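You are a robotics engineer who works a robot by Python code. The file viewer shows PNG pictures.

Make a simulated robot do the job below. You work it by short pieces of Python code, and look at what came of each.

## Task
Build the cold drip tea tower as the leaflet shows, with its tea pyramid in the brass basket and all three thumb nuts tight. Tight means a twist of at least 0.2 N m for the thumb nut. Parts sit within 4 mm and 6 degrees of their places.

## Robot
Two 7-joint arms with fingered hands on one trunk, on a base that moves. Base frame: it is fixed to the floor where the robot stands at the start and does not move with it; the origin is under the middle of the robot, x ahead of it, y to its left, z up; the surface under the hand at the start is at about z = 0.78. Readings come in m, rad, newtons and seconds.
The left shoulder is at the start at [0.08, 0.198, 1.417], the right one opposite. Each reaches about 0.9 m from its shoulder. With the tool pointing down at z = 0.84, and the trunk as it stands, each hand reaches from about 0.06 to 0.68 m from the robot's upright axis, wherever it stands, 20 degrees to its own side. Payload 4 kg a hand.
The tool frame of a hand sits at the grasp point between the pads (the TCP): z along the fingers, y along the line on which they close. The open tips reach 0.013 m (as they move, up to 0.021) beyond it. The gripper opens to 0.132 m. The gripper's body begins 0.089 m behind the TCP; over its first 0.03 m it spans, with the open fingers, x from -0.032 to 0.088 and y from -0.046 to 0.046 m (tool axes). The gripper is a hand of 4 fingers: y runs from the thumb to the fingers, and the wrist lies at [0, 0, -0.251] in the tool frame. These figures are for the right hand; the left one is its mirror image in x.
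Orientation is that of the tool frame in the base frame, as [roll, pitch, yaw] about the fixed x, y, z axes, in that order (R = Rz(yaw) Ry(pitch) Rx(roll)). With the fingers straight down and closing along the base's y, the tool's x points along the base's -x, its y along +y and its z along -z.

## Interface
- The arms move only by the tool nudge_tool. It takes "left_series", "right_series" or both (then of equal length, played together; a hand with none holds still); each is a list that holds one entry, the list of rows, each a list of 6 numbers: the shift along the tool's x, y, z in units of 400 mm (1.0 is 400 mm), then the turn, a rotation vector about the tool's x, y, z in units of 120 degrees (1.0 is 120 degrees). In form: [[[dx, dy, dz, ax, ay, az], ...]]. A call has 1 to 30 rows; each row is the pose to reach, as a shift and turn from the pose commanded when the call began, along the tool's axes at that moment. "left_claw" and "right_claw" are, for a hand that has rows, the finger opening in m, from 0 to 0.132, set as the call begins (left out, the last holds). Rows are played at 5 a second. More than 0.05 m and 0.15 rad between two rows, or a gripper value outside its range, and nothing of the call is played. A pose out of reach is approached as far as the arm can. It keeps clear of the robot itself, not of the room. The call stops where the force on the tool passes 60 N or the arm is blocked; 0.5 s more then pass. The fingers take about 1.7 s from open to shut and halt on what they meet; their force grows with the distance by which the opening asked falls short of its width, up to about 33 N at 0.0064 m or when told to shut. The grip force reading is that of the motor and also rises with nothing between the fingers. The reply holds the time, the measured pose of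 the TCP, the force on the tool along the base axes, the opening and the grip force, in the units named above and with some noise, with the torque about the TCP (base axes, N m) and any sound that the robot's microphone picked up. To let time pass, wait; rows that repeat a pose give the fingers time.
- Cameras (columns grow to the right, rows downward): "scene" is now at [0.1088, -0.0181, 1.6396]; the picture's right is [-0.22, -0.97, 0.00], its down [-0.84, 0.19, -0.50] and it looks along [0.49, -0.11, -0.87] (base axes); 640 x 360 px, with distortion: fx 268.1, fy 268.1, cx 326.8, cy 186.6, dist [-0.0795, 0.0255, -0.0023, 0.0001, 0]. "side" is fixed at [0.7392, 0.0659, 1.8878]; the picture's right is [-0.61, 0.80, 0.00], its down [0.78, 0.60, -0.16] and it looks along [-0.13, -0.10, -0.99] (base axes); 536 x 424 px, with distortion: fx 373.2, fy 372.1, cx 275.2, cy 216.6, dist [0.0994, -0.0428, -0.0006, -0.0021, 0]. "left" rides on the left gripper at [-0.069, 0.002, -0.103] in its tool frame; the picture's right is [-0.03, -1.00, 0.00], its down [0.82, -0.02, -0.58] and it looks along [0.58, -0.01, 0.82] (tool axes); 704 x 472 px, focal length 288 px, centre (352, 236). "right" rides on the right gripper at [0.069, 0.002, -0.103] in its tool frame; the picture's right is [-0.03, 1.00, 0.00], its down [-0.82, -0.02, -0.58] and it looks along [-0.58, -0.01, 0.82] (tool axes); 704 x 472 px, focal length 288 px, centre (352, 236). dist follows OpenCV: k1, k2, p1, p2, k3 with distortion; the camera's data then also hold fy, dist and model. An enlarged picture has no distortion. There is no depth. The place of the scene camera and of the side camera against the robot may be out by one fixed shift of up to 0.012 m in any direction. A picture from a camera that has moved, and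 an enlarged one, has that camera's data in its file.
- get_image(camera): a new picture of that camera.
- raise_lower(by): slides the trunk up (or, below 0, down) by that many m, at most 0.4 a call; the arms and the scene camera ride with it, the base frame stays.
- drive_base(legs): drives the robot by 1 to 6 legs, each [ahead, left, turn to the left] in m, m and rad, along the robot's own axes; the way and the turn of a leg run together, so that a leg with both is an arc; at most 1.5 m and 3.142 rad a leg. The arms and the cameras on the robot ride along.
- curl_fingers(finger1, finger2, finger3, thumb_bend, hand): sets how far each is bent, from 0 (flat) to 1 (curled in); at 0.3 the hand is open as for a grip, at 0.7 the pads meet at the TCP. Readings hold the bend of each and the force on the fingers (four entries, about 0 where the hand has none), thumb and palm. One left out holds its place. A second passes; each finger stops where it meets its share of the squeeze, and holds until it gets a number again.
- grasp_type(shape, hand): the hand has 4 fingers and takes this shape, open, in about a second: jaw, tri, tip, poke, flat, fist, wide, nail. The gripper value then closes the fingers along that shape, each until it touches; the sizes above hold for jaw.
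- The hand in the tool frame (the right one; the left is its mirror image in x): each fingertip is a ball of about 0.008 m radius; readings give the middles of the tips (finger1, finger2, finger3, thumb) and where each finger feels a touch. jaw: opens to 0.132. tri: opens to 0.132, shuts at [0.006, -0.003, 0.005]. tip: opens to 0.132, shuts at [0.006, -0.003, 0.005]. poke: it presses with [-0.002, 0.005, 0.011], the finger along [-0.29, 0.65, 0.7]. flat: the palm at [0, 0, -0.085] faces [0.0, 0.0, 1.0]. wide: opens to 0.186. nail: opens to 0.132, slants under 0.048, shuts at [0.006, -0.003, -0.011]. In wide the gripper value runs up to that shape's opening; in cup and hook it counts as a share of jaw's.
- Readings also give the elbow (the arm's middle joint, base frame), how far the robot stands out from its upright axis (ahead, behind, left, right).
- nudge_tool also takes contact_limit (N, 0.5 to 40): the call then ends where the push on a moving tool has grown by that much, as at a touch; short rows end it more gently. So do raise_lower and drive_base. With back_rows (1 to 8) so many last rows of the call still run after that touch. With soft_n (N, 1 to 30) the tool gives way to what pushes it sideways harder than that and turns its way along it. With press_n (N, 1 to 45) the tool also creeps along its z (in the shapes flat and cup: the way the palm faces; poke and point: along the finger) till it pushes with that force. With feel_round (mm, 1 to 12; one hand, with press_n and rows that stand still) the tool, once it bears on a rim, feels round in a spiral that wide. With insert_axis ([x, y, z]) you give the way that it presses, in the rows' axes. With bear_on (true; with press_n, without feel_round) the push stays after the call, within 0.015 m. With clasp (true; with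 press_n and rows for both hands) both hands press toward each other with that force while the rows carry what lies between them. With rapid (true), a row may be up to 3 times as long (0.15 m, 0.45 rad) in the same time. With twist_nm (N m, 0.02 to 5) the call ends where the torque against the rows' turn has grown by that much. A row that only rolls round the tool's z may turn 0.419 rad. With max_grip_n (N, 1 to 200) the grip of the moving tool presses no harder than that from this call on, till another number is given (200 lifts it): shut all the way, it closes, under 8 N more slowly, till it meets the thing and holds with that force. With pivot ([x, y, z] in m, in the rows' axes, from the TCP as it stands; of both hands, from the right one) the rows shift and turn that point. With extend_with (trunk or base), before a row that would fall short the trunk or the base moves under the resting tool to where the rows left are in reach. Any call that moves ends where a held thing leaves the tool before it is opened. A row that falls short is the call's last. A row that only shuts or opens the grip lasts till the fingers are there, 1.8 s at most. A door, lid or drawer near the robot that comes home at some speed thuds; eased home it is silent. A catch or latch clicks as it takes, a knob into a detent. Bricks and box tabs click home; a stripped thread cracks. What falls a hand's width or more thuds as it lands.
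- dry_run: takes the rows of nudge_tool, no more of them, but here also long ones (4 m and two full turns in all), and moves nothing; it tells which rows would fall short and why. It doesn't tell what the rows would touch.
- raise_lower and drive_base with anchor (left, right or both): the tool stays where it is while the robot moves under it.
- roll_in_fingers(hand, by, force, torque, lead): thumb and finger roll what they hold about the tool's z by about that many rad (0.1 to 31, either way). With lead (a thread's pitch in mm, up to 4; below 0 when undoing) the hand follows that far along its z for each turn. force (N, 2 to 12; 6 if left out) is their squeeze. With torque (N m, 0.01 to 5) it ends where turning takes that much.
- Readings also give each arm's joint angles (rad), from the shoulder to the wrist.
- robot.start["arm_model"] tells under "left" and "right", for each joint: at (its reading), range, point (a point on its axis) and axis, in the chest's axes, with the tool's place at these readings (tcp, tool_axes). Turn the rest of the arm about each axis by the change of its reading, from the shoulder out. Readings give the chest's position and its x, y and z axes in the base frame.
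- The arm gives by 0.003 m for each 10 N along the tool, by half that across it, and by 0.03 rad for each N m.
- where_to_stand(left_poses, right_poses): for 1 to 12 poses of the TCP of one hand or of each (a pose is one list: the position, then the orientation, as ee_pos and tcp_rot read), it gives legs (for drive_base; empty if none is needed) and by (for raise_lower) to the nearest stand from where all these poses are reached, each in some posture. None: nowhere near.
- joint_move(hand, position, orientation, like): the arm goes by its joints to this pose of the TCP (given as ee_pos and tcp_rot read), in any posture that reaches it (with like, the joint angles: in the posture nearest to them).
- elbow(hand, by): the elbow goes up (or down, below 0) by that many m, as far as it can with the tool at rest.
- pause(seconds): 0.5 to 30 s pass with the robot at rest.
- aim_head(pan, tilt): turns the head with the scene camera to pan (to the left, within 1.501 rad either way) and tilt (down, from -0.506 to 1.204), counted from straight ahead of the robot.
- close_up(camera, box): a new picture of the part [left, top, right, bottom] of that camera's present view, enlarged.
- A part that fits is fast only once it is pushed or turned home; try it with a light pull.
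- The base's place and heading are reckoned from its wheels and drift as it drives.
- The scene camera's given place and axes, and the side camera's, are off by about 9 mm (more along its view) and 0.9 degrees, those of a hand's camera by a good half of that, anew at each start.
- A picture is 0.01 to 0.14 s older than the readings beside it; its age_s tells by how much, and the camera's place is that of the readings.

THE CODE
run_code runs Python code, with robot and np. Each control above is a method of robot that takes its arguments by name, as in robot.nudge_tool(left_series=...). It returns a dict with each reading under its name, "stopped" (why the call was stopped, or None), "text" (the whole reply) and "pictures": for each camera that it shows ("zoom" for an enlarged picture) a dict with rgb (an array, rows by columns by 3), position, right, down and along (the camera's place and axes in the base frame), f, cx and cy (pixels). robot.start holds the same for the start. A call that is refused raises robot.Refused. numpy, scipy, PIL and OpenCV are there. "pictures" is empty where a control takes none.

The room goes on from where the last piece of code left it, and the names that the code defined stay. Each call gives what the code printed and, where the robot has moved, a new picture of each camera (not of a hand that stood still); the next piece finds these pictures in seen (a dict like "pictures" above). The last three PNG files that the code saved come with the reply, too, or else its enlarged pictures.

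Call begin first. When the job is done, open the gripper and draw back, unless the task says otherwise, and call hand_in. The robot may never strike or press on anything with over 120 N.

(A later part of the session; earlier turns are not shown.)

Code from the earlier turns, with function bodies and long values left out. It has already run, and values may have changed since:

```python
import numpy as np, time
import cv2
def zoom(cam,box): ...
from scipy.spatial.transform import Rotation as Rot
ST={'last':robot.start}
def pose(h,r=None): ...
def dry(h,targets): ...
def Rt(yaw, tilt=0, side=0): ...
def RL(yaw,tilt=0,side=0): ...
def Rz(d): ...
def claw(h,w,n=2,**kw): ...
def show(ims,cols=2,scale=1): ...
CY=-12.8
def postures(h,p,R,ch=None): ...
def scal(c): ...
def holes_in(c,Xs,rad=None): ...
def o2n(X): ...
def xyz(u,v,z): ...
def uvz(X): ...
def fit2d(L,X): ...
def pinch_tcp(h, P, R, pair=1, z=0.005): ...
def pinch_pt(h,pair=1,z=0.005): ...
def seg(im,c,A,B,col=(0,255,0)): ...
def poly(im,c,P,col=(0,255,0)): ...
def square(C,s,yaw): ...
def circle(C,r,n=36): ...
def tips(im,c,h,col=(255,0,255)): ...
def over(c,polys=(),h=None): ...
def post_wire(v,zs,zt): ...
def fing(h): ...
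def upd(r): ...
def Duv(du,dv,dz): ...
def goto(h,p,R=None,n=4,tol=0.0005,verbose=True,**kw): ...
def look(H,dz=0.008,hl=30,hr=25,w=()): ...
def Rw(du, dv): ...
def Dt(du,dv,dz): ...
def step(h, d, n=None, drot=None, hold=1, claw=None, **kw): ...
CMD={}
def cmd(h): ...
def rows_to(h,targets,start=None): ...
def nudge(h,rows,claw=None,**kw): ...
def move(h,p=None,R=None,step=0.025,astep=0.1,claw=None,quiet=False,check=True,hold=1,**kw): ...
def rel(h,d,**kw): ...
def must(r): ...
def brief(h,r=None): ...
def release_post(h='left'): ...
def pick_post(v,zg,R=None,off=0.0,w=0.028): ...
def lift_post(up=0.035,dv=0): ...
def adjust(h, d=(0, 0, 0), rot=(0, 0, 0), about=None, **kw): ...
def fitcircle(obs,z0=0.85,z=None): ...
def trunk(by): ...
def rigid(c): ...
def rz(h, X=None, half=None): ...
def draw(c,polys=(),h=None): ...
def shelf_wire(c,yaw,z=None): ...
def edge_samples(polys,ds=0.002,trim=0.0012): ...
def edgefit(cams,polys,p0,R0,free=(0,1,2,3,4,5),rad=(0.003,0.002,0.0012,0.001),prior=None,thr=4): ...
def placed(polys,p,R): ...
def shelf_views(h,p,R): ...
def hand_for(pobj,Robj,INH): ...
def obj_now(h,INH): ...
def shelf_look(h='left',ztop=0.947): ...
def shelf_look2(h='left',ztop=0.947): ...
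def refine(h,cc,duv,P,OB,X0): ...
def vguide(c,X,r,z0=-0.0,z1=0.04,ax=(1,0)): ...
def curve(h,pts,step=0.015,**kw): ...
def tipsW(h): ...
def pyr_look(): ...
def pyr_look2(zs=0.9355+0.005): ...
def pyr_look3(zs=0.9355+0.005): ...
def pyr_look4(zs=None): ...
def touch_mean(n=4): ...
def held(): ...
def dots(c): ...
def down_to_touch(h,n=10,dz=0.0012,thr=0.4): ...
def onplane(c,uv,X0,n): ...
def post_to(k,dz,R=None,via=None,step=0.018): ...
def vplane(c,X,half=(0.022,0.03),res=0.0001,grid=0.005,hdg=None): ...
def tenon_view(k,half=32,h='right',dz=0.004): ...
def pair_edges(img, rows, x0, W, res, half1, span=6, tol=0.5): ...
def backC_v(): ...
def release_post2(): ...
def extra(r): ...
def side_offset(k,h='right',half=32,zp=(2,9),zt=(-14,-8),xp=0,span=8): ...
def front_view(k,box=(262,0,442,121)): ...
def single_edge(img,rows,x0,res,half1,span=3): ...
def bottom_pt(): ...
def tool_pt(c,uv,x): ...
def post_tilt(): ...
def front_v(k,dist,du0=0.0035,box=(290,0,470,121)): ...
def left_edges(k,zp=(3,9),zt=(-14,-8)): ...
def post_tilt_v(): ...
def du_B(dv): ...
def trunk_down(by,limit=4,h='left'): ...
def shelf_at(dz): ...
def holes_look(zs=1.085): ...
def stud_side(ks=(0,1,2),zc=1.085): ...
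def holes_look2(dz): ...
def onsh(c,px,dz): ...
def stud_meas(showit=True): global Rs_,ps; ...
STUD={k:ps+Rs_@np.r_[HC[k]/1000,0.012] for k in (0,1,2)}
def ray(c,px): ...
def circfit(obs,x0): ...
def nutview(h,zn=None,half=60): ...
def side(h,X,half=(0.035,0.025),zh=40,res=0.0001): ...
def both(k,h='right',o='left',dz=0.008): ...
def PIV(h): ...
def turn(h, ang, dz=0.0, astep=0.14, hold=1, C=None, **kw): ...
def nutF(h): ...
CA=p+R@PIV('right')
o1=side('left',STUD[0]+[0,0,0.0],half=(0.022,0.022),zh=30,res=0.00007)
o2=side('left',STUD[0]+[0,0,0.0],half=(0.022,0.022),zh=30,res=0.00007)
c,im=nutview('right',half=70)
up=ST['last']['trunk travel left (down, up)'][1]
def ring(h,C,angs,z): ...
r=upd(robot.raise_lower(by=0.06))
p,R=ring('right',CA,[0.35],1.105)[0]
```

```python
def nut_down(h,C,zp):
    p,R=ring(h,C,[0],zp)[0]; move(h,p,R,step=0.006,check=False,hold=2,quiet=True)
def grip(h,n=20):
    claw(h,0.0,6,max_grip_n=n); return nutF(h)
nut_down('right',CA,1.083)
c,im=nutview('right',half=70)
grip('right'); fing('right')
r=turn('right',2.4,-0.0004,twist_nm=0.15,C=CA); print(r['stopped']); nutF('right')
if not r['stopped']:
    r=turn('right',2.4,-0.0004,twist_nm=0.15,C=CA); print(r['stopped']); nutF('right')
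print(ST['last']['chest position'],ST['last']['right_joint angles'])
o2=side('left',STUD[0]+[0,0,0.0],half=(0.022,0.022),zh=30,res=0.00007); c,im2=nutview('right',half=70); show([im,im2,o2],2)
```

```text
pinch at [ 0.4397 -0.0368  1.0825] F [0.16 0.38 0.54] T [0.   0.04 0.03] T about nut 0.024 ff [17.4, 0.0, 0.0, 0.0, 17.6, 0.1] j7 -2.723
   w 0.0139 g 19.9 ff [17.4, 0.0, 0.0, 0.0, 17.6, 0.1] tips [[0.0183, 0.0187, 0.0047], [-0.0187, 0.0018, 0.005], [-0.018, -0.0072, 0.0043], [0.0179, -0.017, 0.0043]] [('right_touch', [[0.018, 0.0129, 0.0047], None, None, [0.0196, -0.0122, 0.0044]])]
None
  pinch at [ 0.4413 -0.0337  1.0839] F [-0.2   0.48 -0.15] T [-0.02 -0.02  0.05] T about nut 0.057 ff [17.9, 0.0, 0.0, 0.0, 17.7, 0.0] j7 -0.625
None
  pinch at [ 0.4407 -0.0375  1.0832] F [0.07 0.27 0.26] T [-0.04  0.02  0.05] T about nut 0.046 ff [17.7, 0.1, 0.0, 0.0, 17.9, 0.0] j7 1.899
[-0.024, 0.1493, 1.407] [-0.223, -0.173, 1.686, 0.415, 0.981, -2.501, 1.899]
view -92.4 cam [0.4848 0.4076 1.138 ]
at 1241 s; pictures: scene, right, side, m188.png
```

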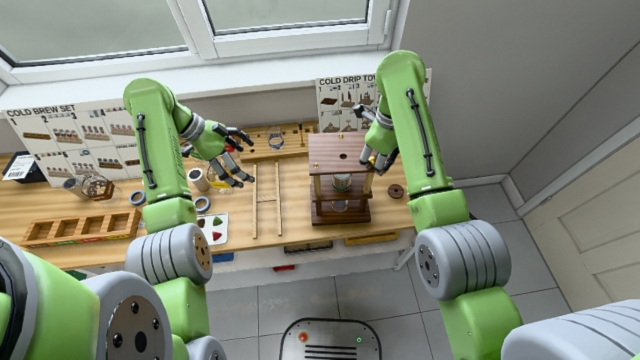

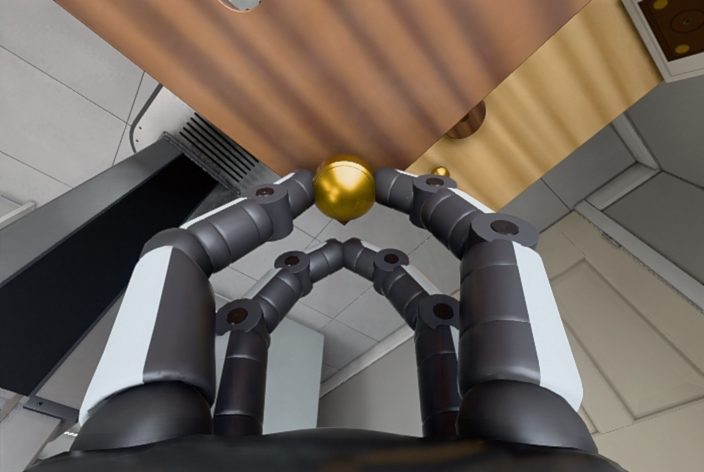

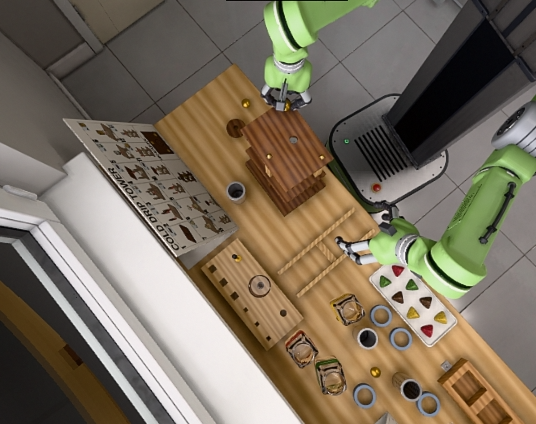

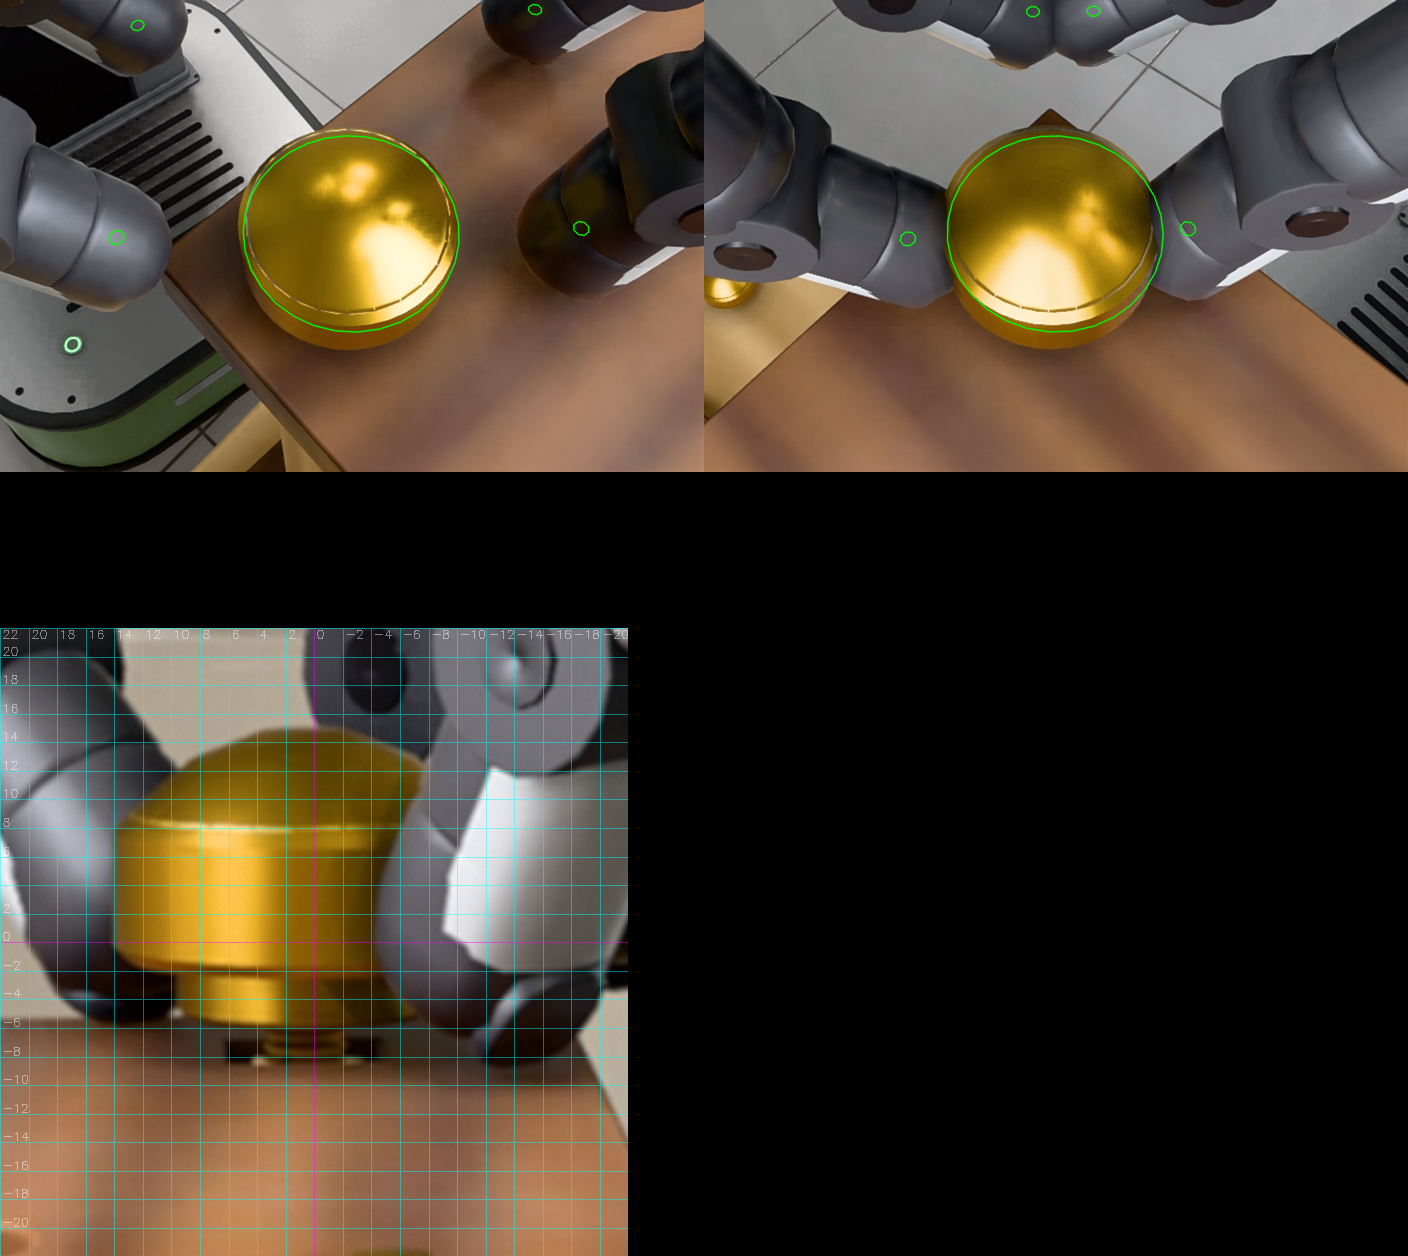

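```python
def turn2(h,C,ang,z0,z1,hold=1,astep=0.14,**kw):
    n=int(np.ceil(abs(ang)/astep)); W=[ring(h,C,[ang*i/n],z0+(z1-z0)*i/n)[0] for i in range(1,n+1)]
    W+=[W[-1]]*hold
    r=nudge(h,rows_to(h,W),**kw); extra(r); return r
def gapview(k,o='left',zh=30): return side(o,STUD[k],half=(0.018,0.022),zh=zh,res=0.00007)
def swing_back(h,C,zp,j7=-2.65):
    claw(h,0.044,4)
    up=ST['last']['trunk travel left (down, up)'][1]-0.003
    if up>0.008: upd(robot.raise_lower(by=min(up,0.03))); CMD.clear()
    z=(cmd(h)[0]+cmd(h)[1]@PIV(h))[2]
    a=j7-ST['last'][h+'_joint angles'][6]
    turn2(h,C,a/2,z,zp+0.006,hold=0)
    a=j7-ST['last'][h+'_joint angles'][6]
    turn2(h,C,a,zp+0.006,zp+0.002,hold=0)
    nut_down(h,C,zp)
def stroke(h,C,zp,tot=4.9,lim=0.15,n=20):
    grip(h,n)
    for i in range(2):
        r=turn2(h,C,tot/2,zp-0.0004*i,zp-0.0004*(i+1),twist_nm=lim); print('   ',r['stopped']); nutF(h)
        if r['stopped']: return True
    return False
ims=[]
for it in range(2):
    swing_back('right',CA,1.0828); ims.append(nutview('right',half=70)[1])
    st=stroke('right',CA,1.0828); ims.append(gapview(0))
    if st: break
print(ST['last']['chest position'],ST['last']['right_joint angles']); show(ims,2)
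```

```text
pinch at [ 0.4412 -0.0366  1.0828] F [-0.24 -0.04 -0.17] T [ 0.03  0.02 -0.03] T about nut -0.026 ff [17.0, 0.1, 0.0, 0.0, 17.0, 0.0] j7 -2.573
    None
  pinch at [ 0.4397 -0.0363  1.0803] F [-0.31  0.4   2.09] T [0.03 0.01 0.02] T about nut 0.024 ff [18.5, 0.1, 0.0, 0.0, 17.8, 0.0] j7 -0.414
    None
  pinch at [ 0.4403 -0.0369  1.0802] F [0.39 0.77 3.94] T [ 0.09 -0.04  0.07] T about nut 0.057 ff [18.7, 0.1, 0.1, 0.0, 21.0, 0.0] j7 2.15
view -92.5 cam [0.4859 0.4087 1.1588]
  pinch at [ 0.4391 -0.0354  1.0839] F [-0.04 -0.06 -0.03] T [0.02 0.   0.  ] T about nut 0.001 ff [17.7, 0.0, 0.1, 0.0, 17.8, 0.1] j7 -2.573
    None
  pinch at [ 0.4385 -0.0361  1.0835] F [-0.44  0.54  2.63] T [0.01 0.07 0.05] T about nut 0.055 ff [18.5, 0.0, 0.1, 0.0, 18.4, 0.0] j7 -0.384
    None
  pinch at [ 0.4393 -0.0358  1.0838] F [-0.19  0.57  5.98] T [ 0.07 -0.06  0.01] T about nut -0.001 ff [18.9, 0.1, 0.0, 0.0, 19.3, 0.1] j7 2.197
view -92.3 cam [0.4843 0.4084 1.1784]
[-0.0243, 0.1507, 1.4189] [-0.23, -0.19, 1.581, 0.559, 1.014, -2.534, 2.197]
at 1292 s; pictures: scene, right, left, side, m189.png
```

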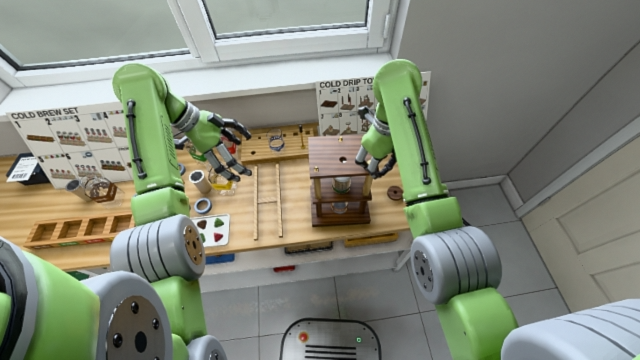

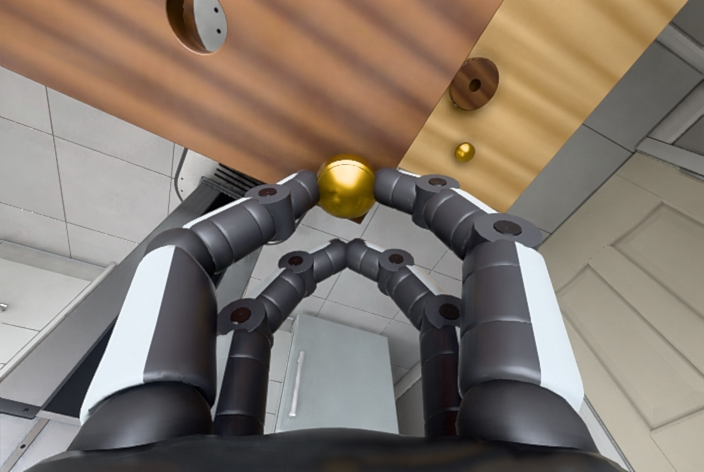

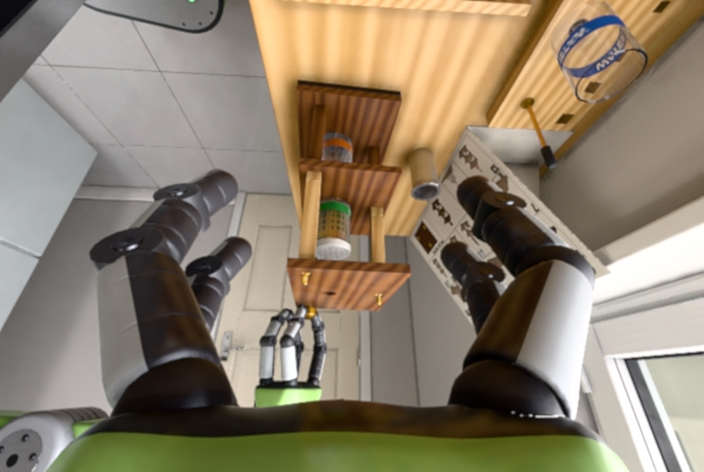

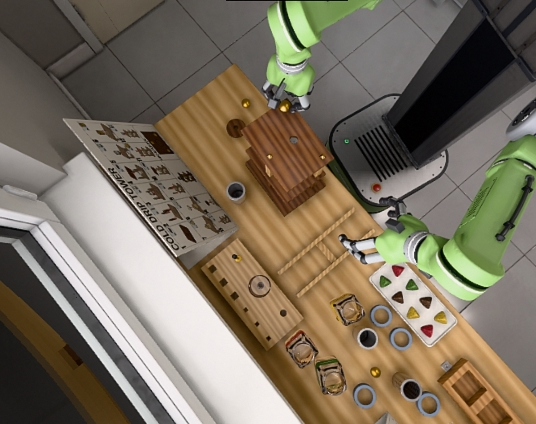

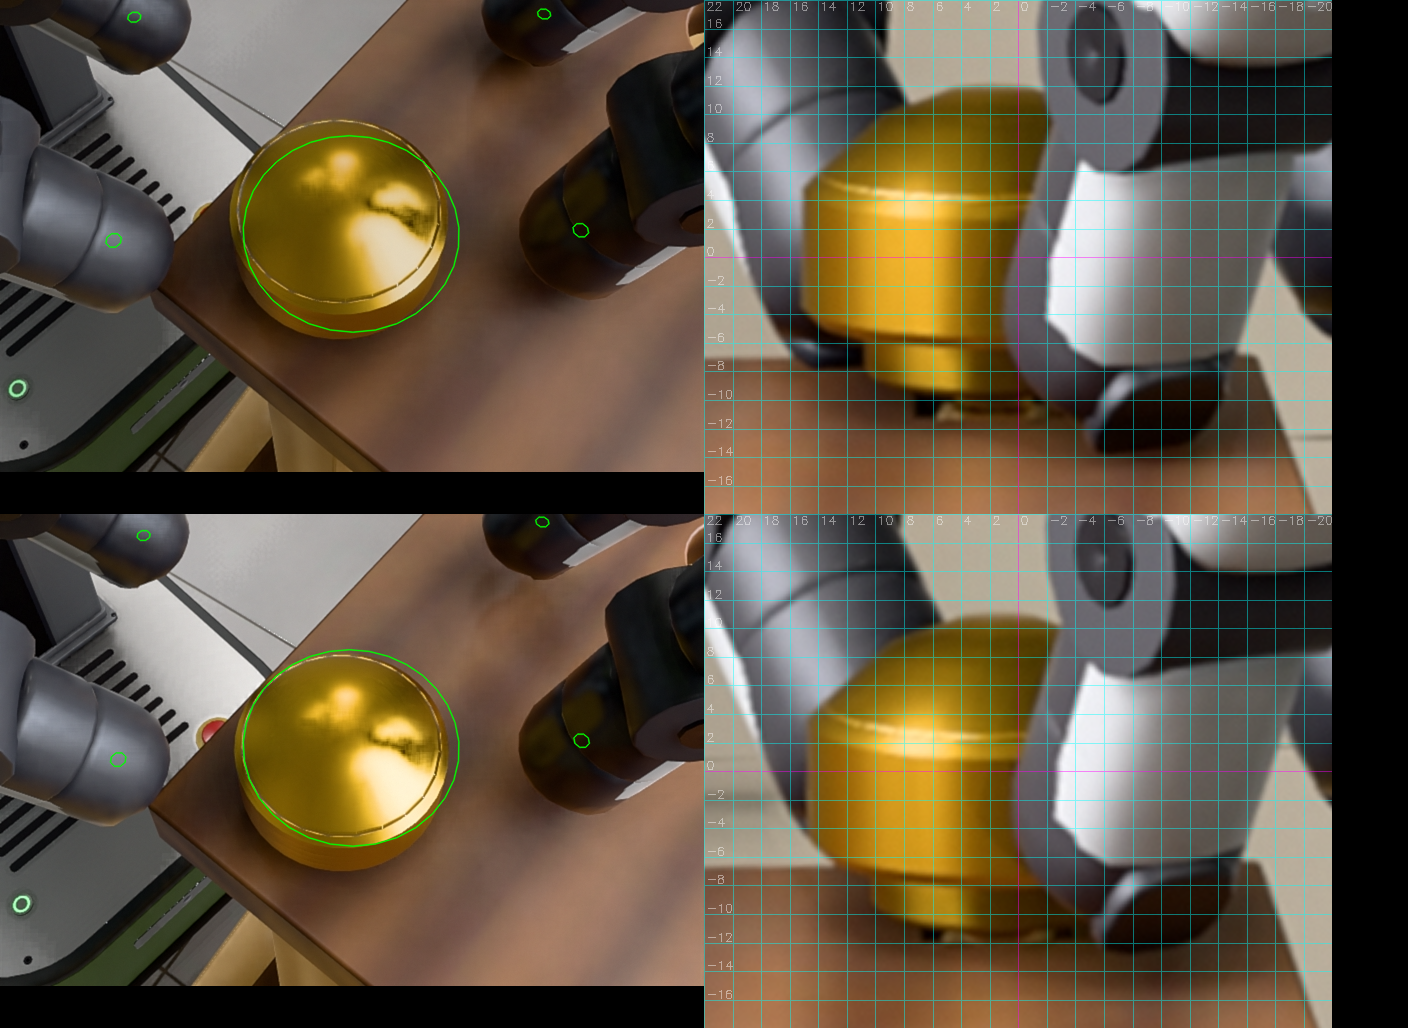

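```python
swing_back('right',CA,1.0822)
move('left',xyz(0.49,0.27,1.045),RL(CY-88,28))
ims=[nutview('right',half=70)[1],gapview(0)]
st=stroke('right',CA,1.0822,lim=0.12); ims+= [nutview('right',half=70)[1],gapview(0)]
print(ST['last']['chest position'],ST['last']['right_joint angles']); show(ims,2)
```

```text
l uvz [0.4894 0.272  1.0441] rpy [ 179.9  -28.2 -100.7] F [0.3, -0.1, 0.4] T [-0.02, 0.0, 0.01] w 0.0981 g 0.0 
view -92.9 cam [0.4869 0.3894 1.1103]
  pinch at [ 0.4408 -0.0358  1.083 ] F [ 0.02  0.01 -0.02] T [ 0.02 -0.01  0.  ] T about nut -0.000 ff [16.9, 0.0, 0.0, 0.0, 16.8, 0.0] j7 -2.543
    None
  pinch at [ 0.4409 -0.036   1.0816] F [0.26 0.15 1.62] T [ 0.01  0.05 -0.02] T about nut -0.015 ff [18.2, 0.0, 0.1, 0.0, 17.7, 0.0] j7 -0.384
    None
  pinch at [ 0.4386 -0.0355  1.0807] F [-0.2  -0.71  3.76] T [ 0.02 -0.06  0.  ] T about nut 0.012 ff [20.0, 0.0, 0.1, 0.0, 18.8, 0.0] j7 2.19
view -92.9 cam [0.4869 0.3894 1.1103]
[-0.026, 0.1503, 1.4043] [-0.236, -0.195, 1.688, 0.443, 0.986, -2.503, 2.19]
at 1319 s; pictures: scene, left, side, m190.png
```

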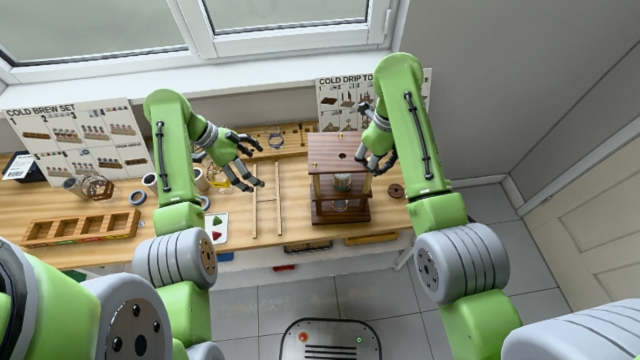

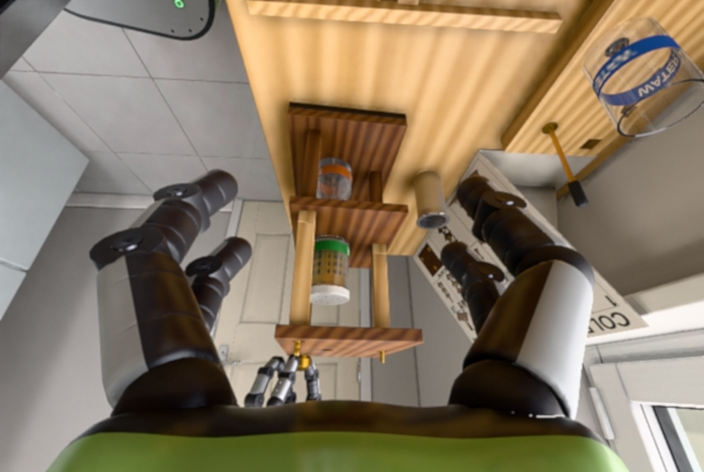

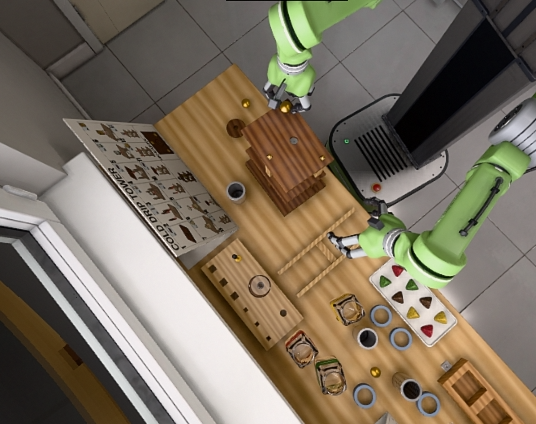

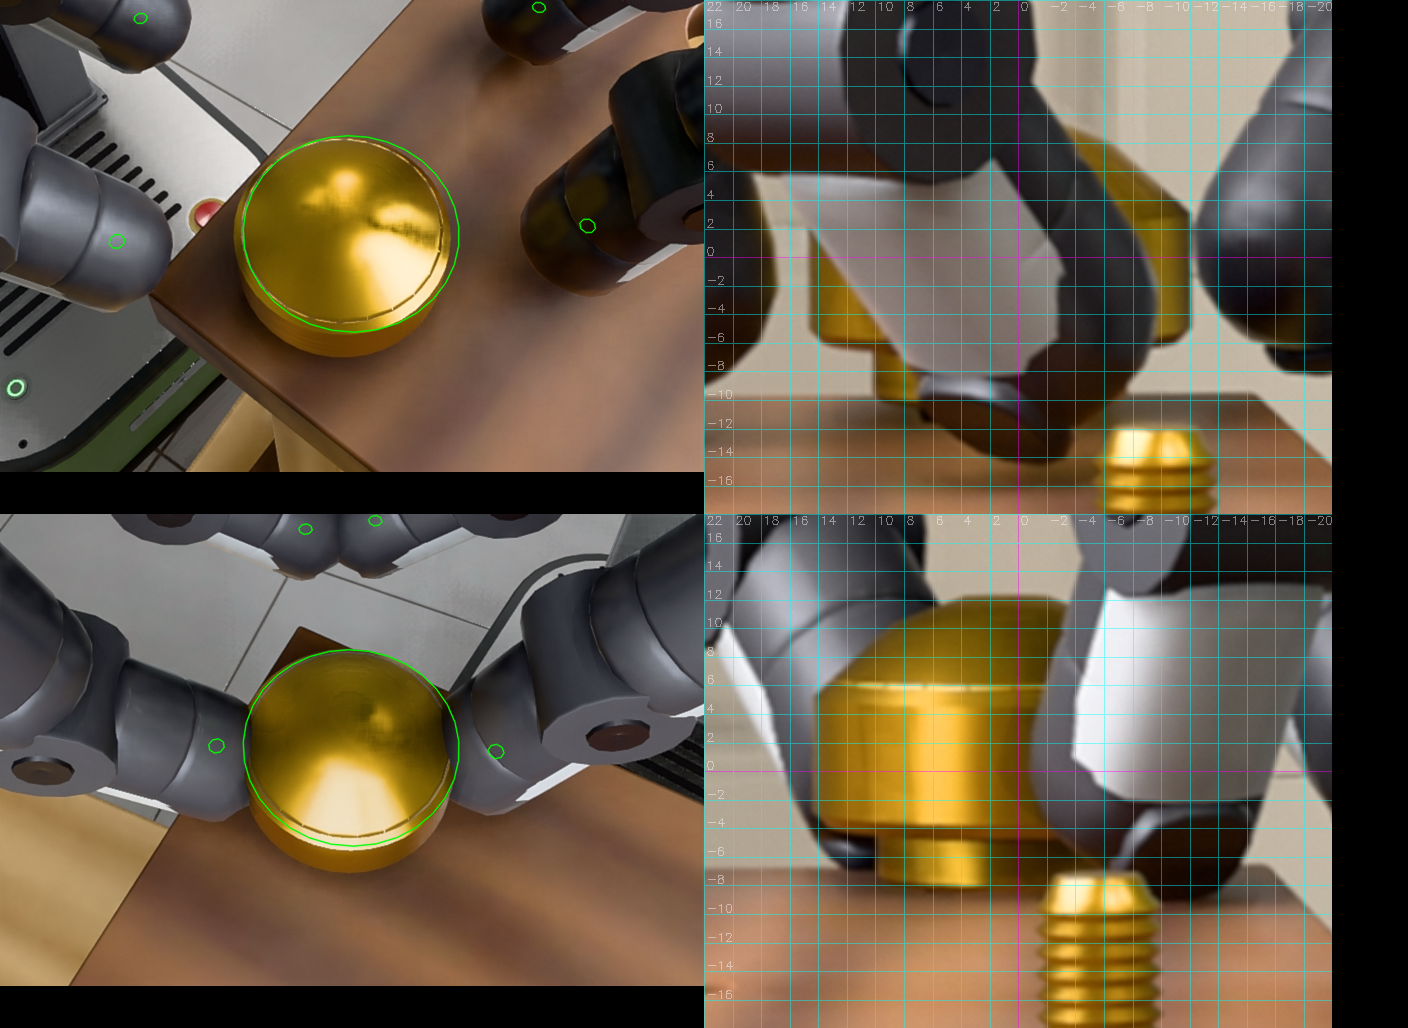

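```python
def torq(h,n=5):
    Ts=[];Fs=[]
    for i in range(n):
        r=upd(robot.pause(seconds=0.5)); Fs.append(r[h+'_mean force']); Ts.append(r[h+'_ft_torque'])
    F=np.mean(Fs,0); T=np.mean(Ts,0); p,R=pose(h); Tn=T-np.cross(R@PIV(h),F)
    print('  twist about nut %.3f'%Tn[2],'F',F.round(2),'T',T.round(3),'ff',r[h+'_finger forces'],'j7',r[h+'_joint angles'][6],'pinch',uvz(p+R@PIV(h))); return Tn[2]
swing_back('right',CA,1.0820,j7=-2.3)
ims=[nutview('right',half=70)[1]]
grip('right',200); fing('right'); torq('right')
r=turn2('right',CA,2.0,1.082,1.0817,astep=0.08,twist_nm=0.12); print(r['stopped']); torq('right'); fing('right')
ims+=[nutview('right',half=70)[1]]; show(ims,2)
```

```text
pinch at [ 0.439  -0.0361  1.0822] F [ 0.11  0.21 -0.3 ] T [0.06 0.02 0.02] T about nut 0.018 ff [29.9, 0.0, 0.1, 0.1, 30.0, 0.1] j7 -2.246
   w 0.0133 g 33.2 ff [29.9, 0.0, 0.1, 0.1, 30.0, 0.1] tips [[0.0178, 0.0171, 0.0055], [-0.0187, 0.0039, 0.0041], [-0.0178, -0.0057, 0.0027], [0.018, -0.0166, 0.0043]] [('right_touch', [[0.0183, 0.0136, 0.0048], None, None, [0.0194, -0.011, 0.0042]])]
  twist about nut 0.037 F [-0.07  0.29  0.14] T [0.03  0.002 0.036] ff [30.1, 0.1, 0.0, 0.1, 30.0, 0.1] j7 -2.246 pinch [ 0.439  -0.0361  1.0822]
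None
  twist about nut 0.011 F [-0.42 -0.08  2.17] T [0.022 0.034 0.016] ff [30.9, 0.0, 0.0, 0.0, 31.1, 0.0] j7 -0.487 pinch [ 0.4402 -0.0361  1.081 ]
   w 0.0134 g 32.6 ff [30.9, 0.0, 0.0, 0.0, 31.1, 0.0] tips [[0.0178, 0.0171, 0.0055], [-0.0187, 0.0039, 0.0041], [-0.0178, -0.0057, 0.0027], [0.0185, -0.0147, 0.005]] [('right_touch', [[0.0178, 0.0144, 0.0052], None, None, [0.0191, -0.0108, 0.0035]])]
at 1346 s; pictures: scene, right, left, side, m191.png
```

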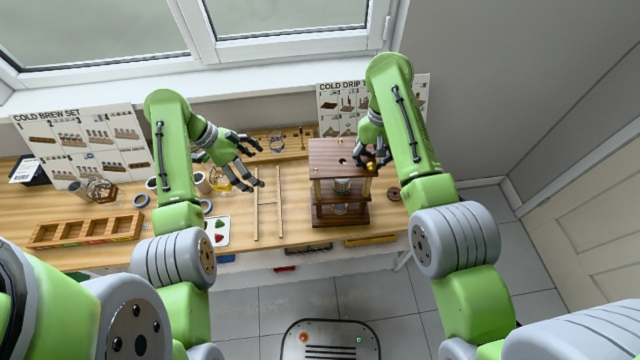

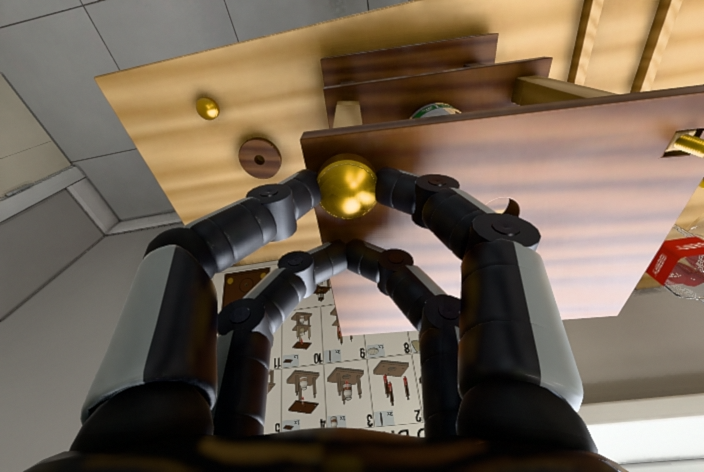

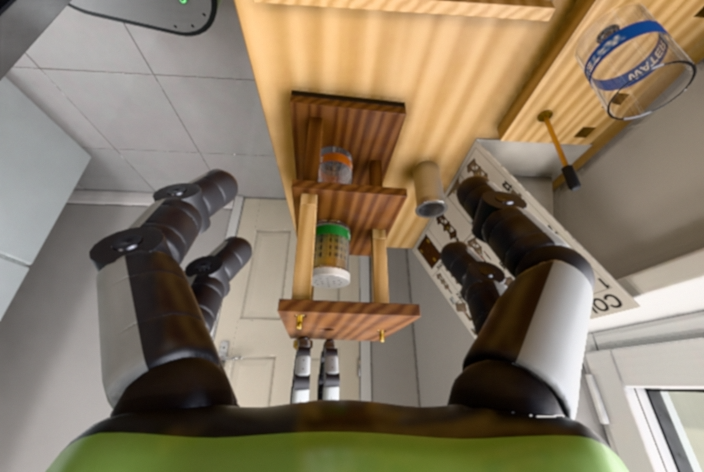

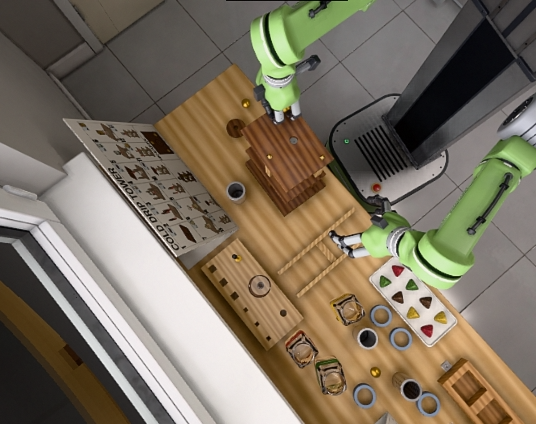

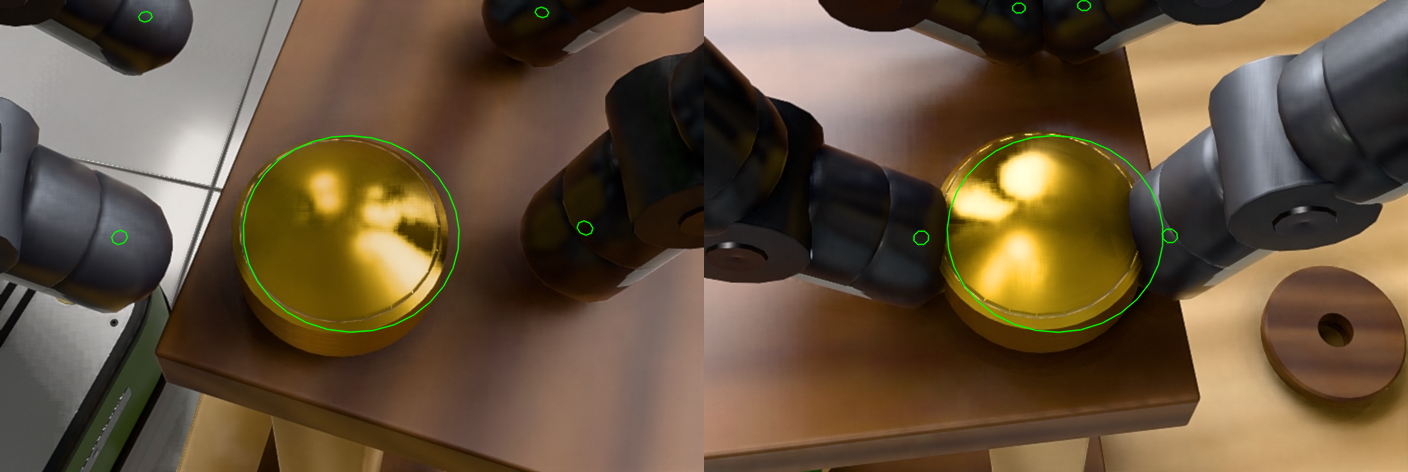

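```python
r=turn2('right',CA,2.3,1.0815,1.0812,astep=0.08,twist_nm=0.12); print(r['stopped']); torq('right'); fing('right')
show([nutview('right',half=70)[1],gapview(0)],2)
```

```text
stopped in row 22 (right hand): the torque grew by the amount asked; the commanded pose is now the measured one
  twist about nut 0.077 F [-1.06  0.03  1.72] T [ 0.024 -0.006  0.094] ff [31.6, 0.1, 0.0, 0.1, 32.6, 0.0] j7 1.246 pinch [ 0.4391 -0.0367  1.0797]
   w 0.0136 g 33.4 ff [31.6, 0.1, 0.0, 0.1, 32.6, 0.0] tips [[0.0184, 0.0186, 0.0039], [-0.0187, 0.0039, 0.0041], [-0.0178, -0.0057, 0.0027], [0.0177, -0.0152, 0.0044]] [('right_touch', [[0.0178, 0.0132, 0.0035], None, None, [0.018, -0.0106, 0.0036]])]
view -92.8 cam [0.4858 0.391  1.1299]
at 1356 s; pictures: scene, right, side, m192.png
```

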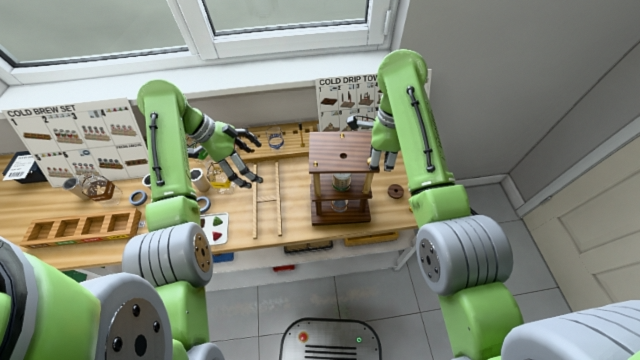

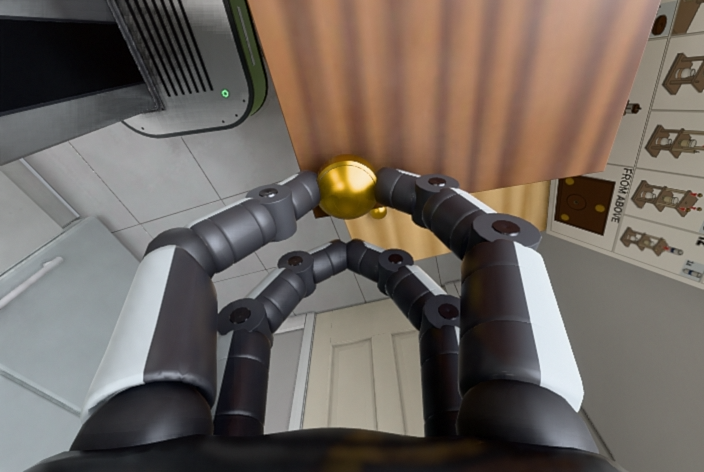

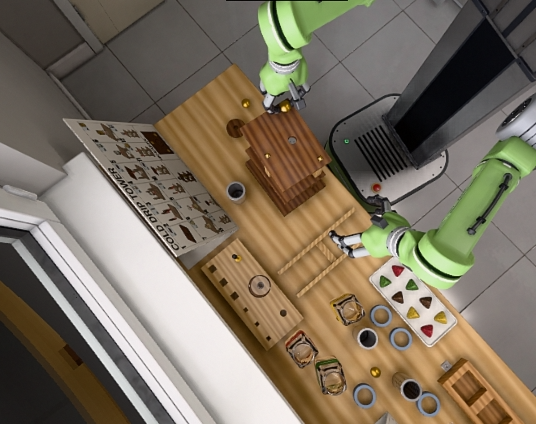

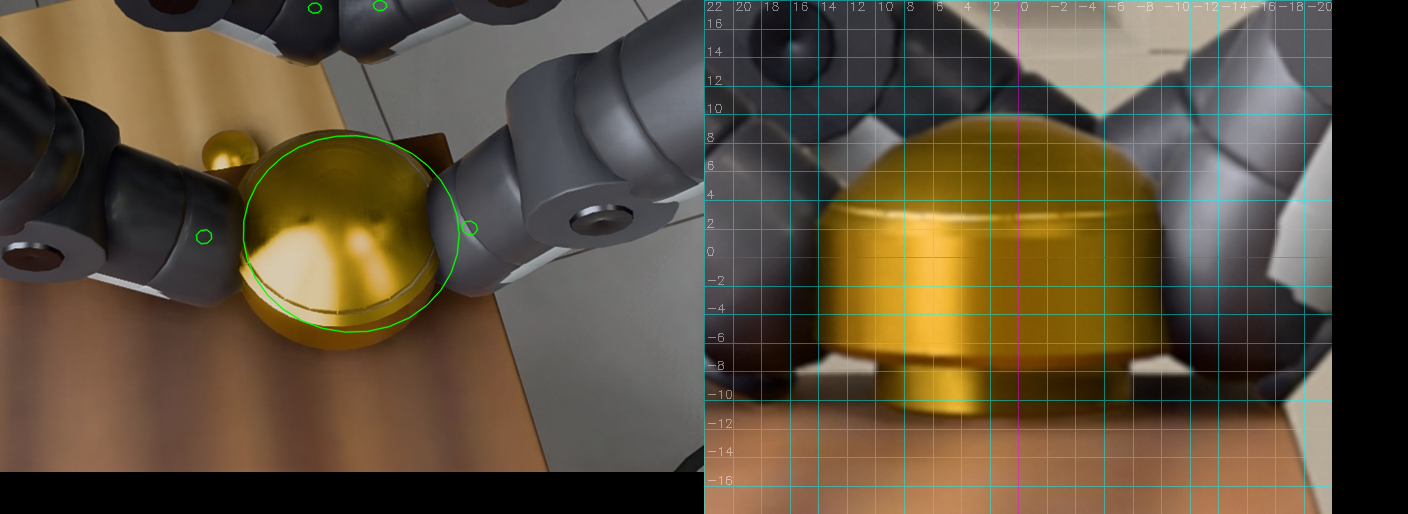

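```python
def base_view(o='left'): return rz(o,xyz(0.47,0.03,0.80),75)['rgb']
b0=base_view()
p,R=cmd('right'); Cn=p+R@PIV('right')
for i in range(5):
    r=turn2('right',Cn,0.08,Cn[2],Cn[2],astep=0.03,hold=1); t=torq('right',4)
    if t>0.28: break
b1=base_view()
show([b0,b1,nutview('right',half=70)[1],cv2.absdiff(b0,b1)*3],2)
```

```text
twist about nut 0.107 F [-1.75 -0.03  1.86] T [ 0.005 -0.028  0.132] ff [31.8, 0.1, 0.0, 0.0, 32.9, 0.0] j7 1.33 pinch [ 0.4393 -0.0378  1.0812]
  twist about nut 0.181 F [-1.92 -0.23  3.51] T [ 0.045 -0.02   0.205] ff [32.7, 0.1, 0.0, 0.0, 33.7, 0.0] j7 1.405 pinch [ 0.4409 -0.0361  1.0805]
  twist about nut 0.153 F [-1.42 -0.49  1.71] T [ 0.02  -0.02   0.165] ff [31.9, 0.0, 0.0, 0.1, 32.9, 0.1] j7 1.503 pinch [ 0.4403 -0.0372  1.0807]
  twist about nut 0.192 F [-1.32 -0.59  1.54] T [-0.012 -0.038  0.2  ] ff [32.6, 0.0, 0.0, 0.1, 33.4, 0.0] j7 1.587 pinch [ 0.4402 -0.0359  1.0805]
  twist about nut 0.230 F [-1.8  -0.45  3.69] T [ 0.025 -0.068  0.242] ff [33.5, 0.0, 0.0, 0.0, 33.9, 0.0] j7 1.669 pinch [ 0.4397 -0.0362  1.0806]
at 1375 s; pictures: scene, right, side, m193.png
```

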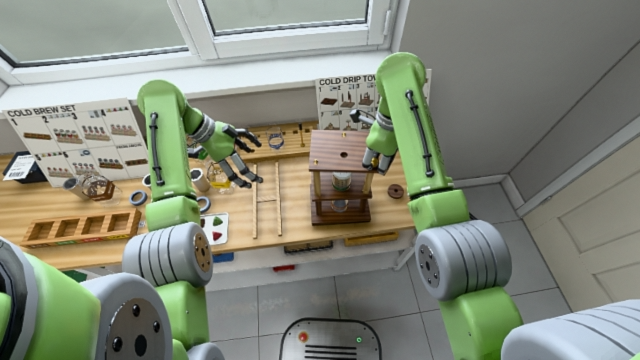

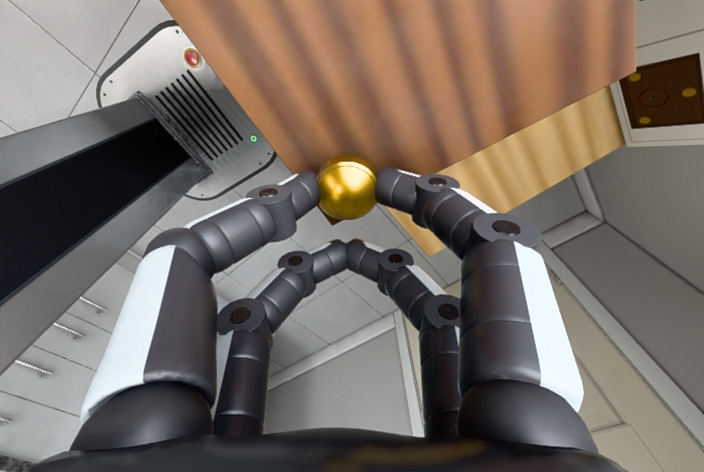

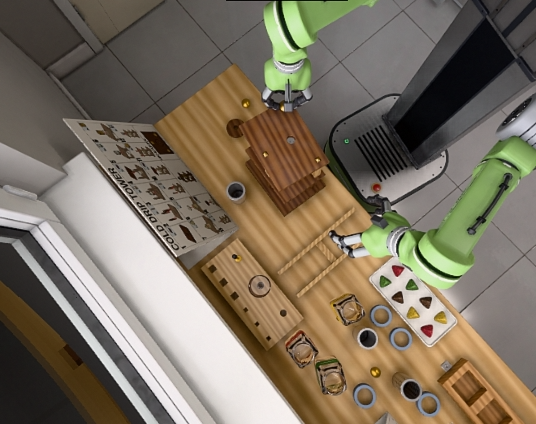

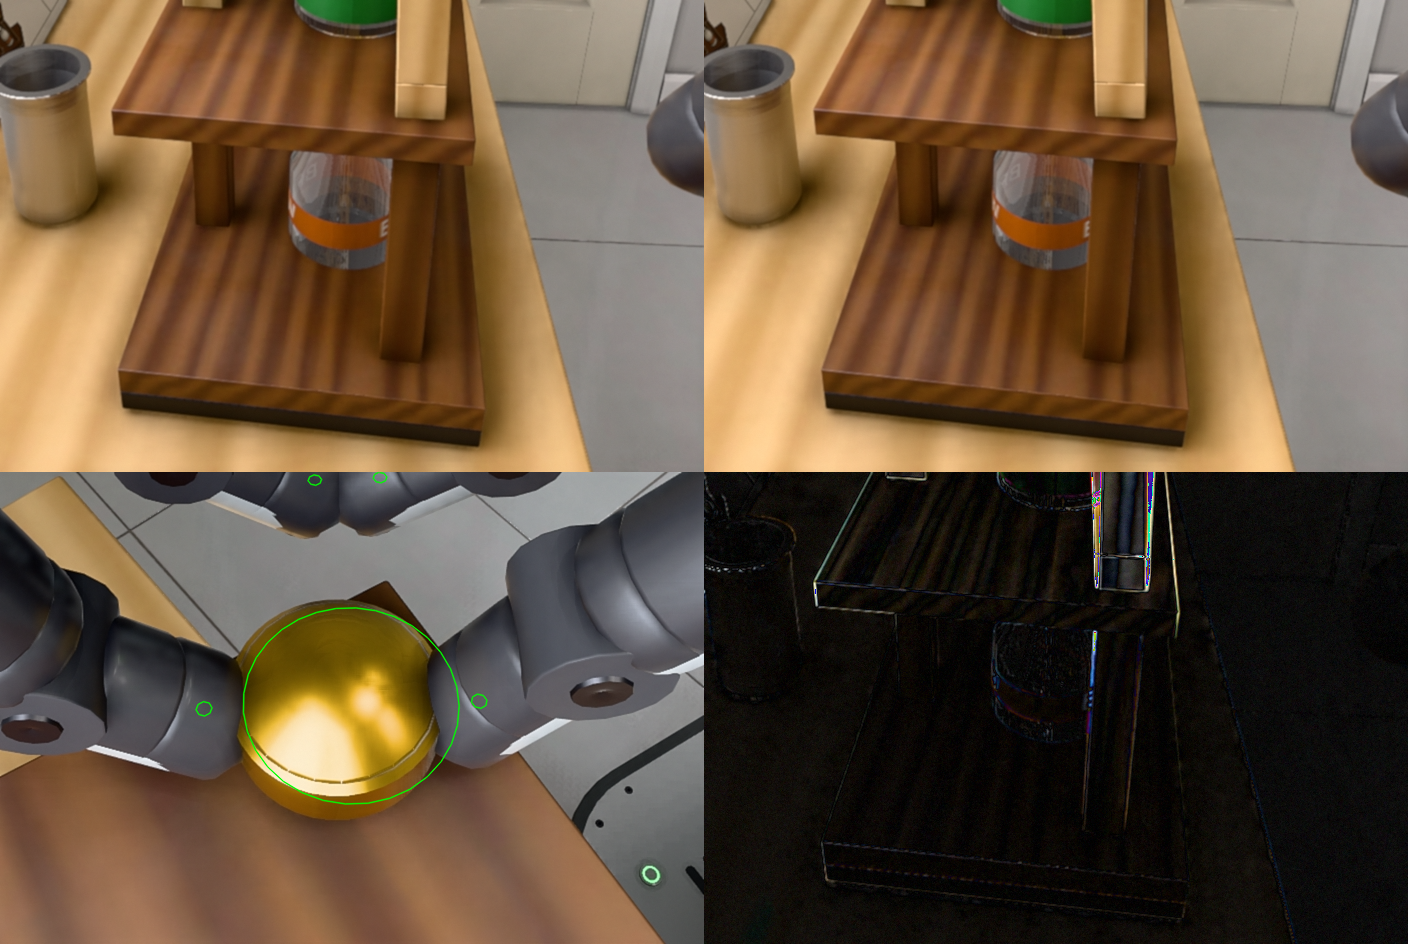

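```python
s0=zoom('side',[225,85,345,225])['rgb']
for i in range(5):
    r=turn2('right',Cn,0.08,Cn[2],Cn[2],astep=0.03,hold=1); t=torq('right',4)
    if t>0.305: break
b1=base_view(); s1=zoom('side',[225,85,345,225])['rgb']; fing('right')
show([s0,s1,rz('left',xyz(0.47,0.03,1.0),85)['rgb'],cv2.absdiff(b0,b1)*3],2)
```

```text
twist about nut 0.185 F [-1.74 -0.62  3.48] T [ 0.04  -0.07   0.192] ff [33.9, 0.0, 0.0, 0.0, 33.4, 0.1] j7 1.759 pinch [ 0.4381 -0.0358  1.0813]
  twist about nut 0.240 F [-2.04 -0.58  3.06] T [ 0.032 -0.055  0.248] ff [33.5, 0.0, 0.0, 0.1, 33.7, 0.0] j7 1.841 pinch [ 0.4384 -0.0356  1.0807]
  twist about nut 0.126 F [-1.31 -0.43  1.71] T [ 0.028 -0.018  0.128] ff [32.2, 0.1, 0.0, 0.0, 32.4, 0.0] j7 1.934 pinch [ 0.4389 -0.0355  1.0804]
  twist about nut 0.220 F [-1.82  0.13  3.3 ] T [ 0.028 -0.053  0.232] ff [33.2, 0.0, 0.1, 0.0, 33.8, 0.1] j7 2.011 pinch [ 0.4388 -0.0371  1.0815]
  twist about nut 0.321 F [-2.56  0.04  5.25] T [ 0.002 -0.1    0.332] ff [35.2, 0.0, 0.1, 0.0, 35.3, 0.1] j7 2.087 pinch [ 0.4393 -0.0371  1.0803]
   w 0.014 g 32.6 ff [35.2, 0.0, 0.1, 0.0, 35.3, 0.1] tips [[0.0184, 0.0186, 0.0039], [-0.0187, 0.0039, 0.0041], [-0.0178, -0.0057, 0.0027], [0.0183, -0.0159, 0.004]] [('right_touch', [[0.0178, 0.0137, 0.0047], None, None, [0.0188, -0.0117, 0.0037]])]
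at 1393 s; pictures: scene, right, side, m194.png
```

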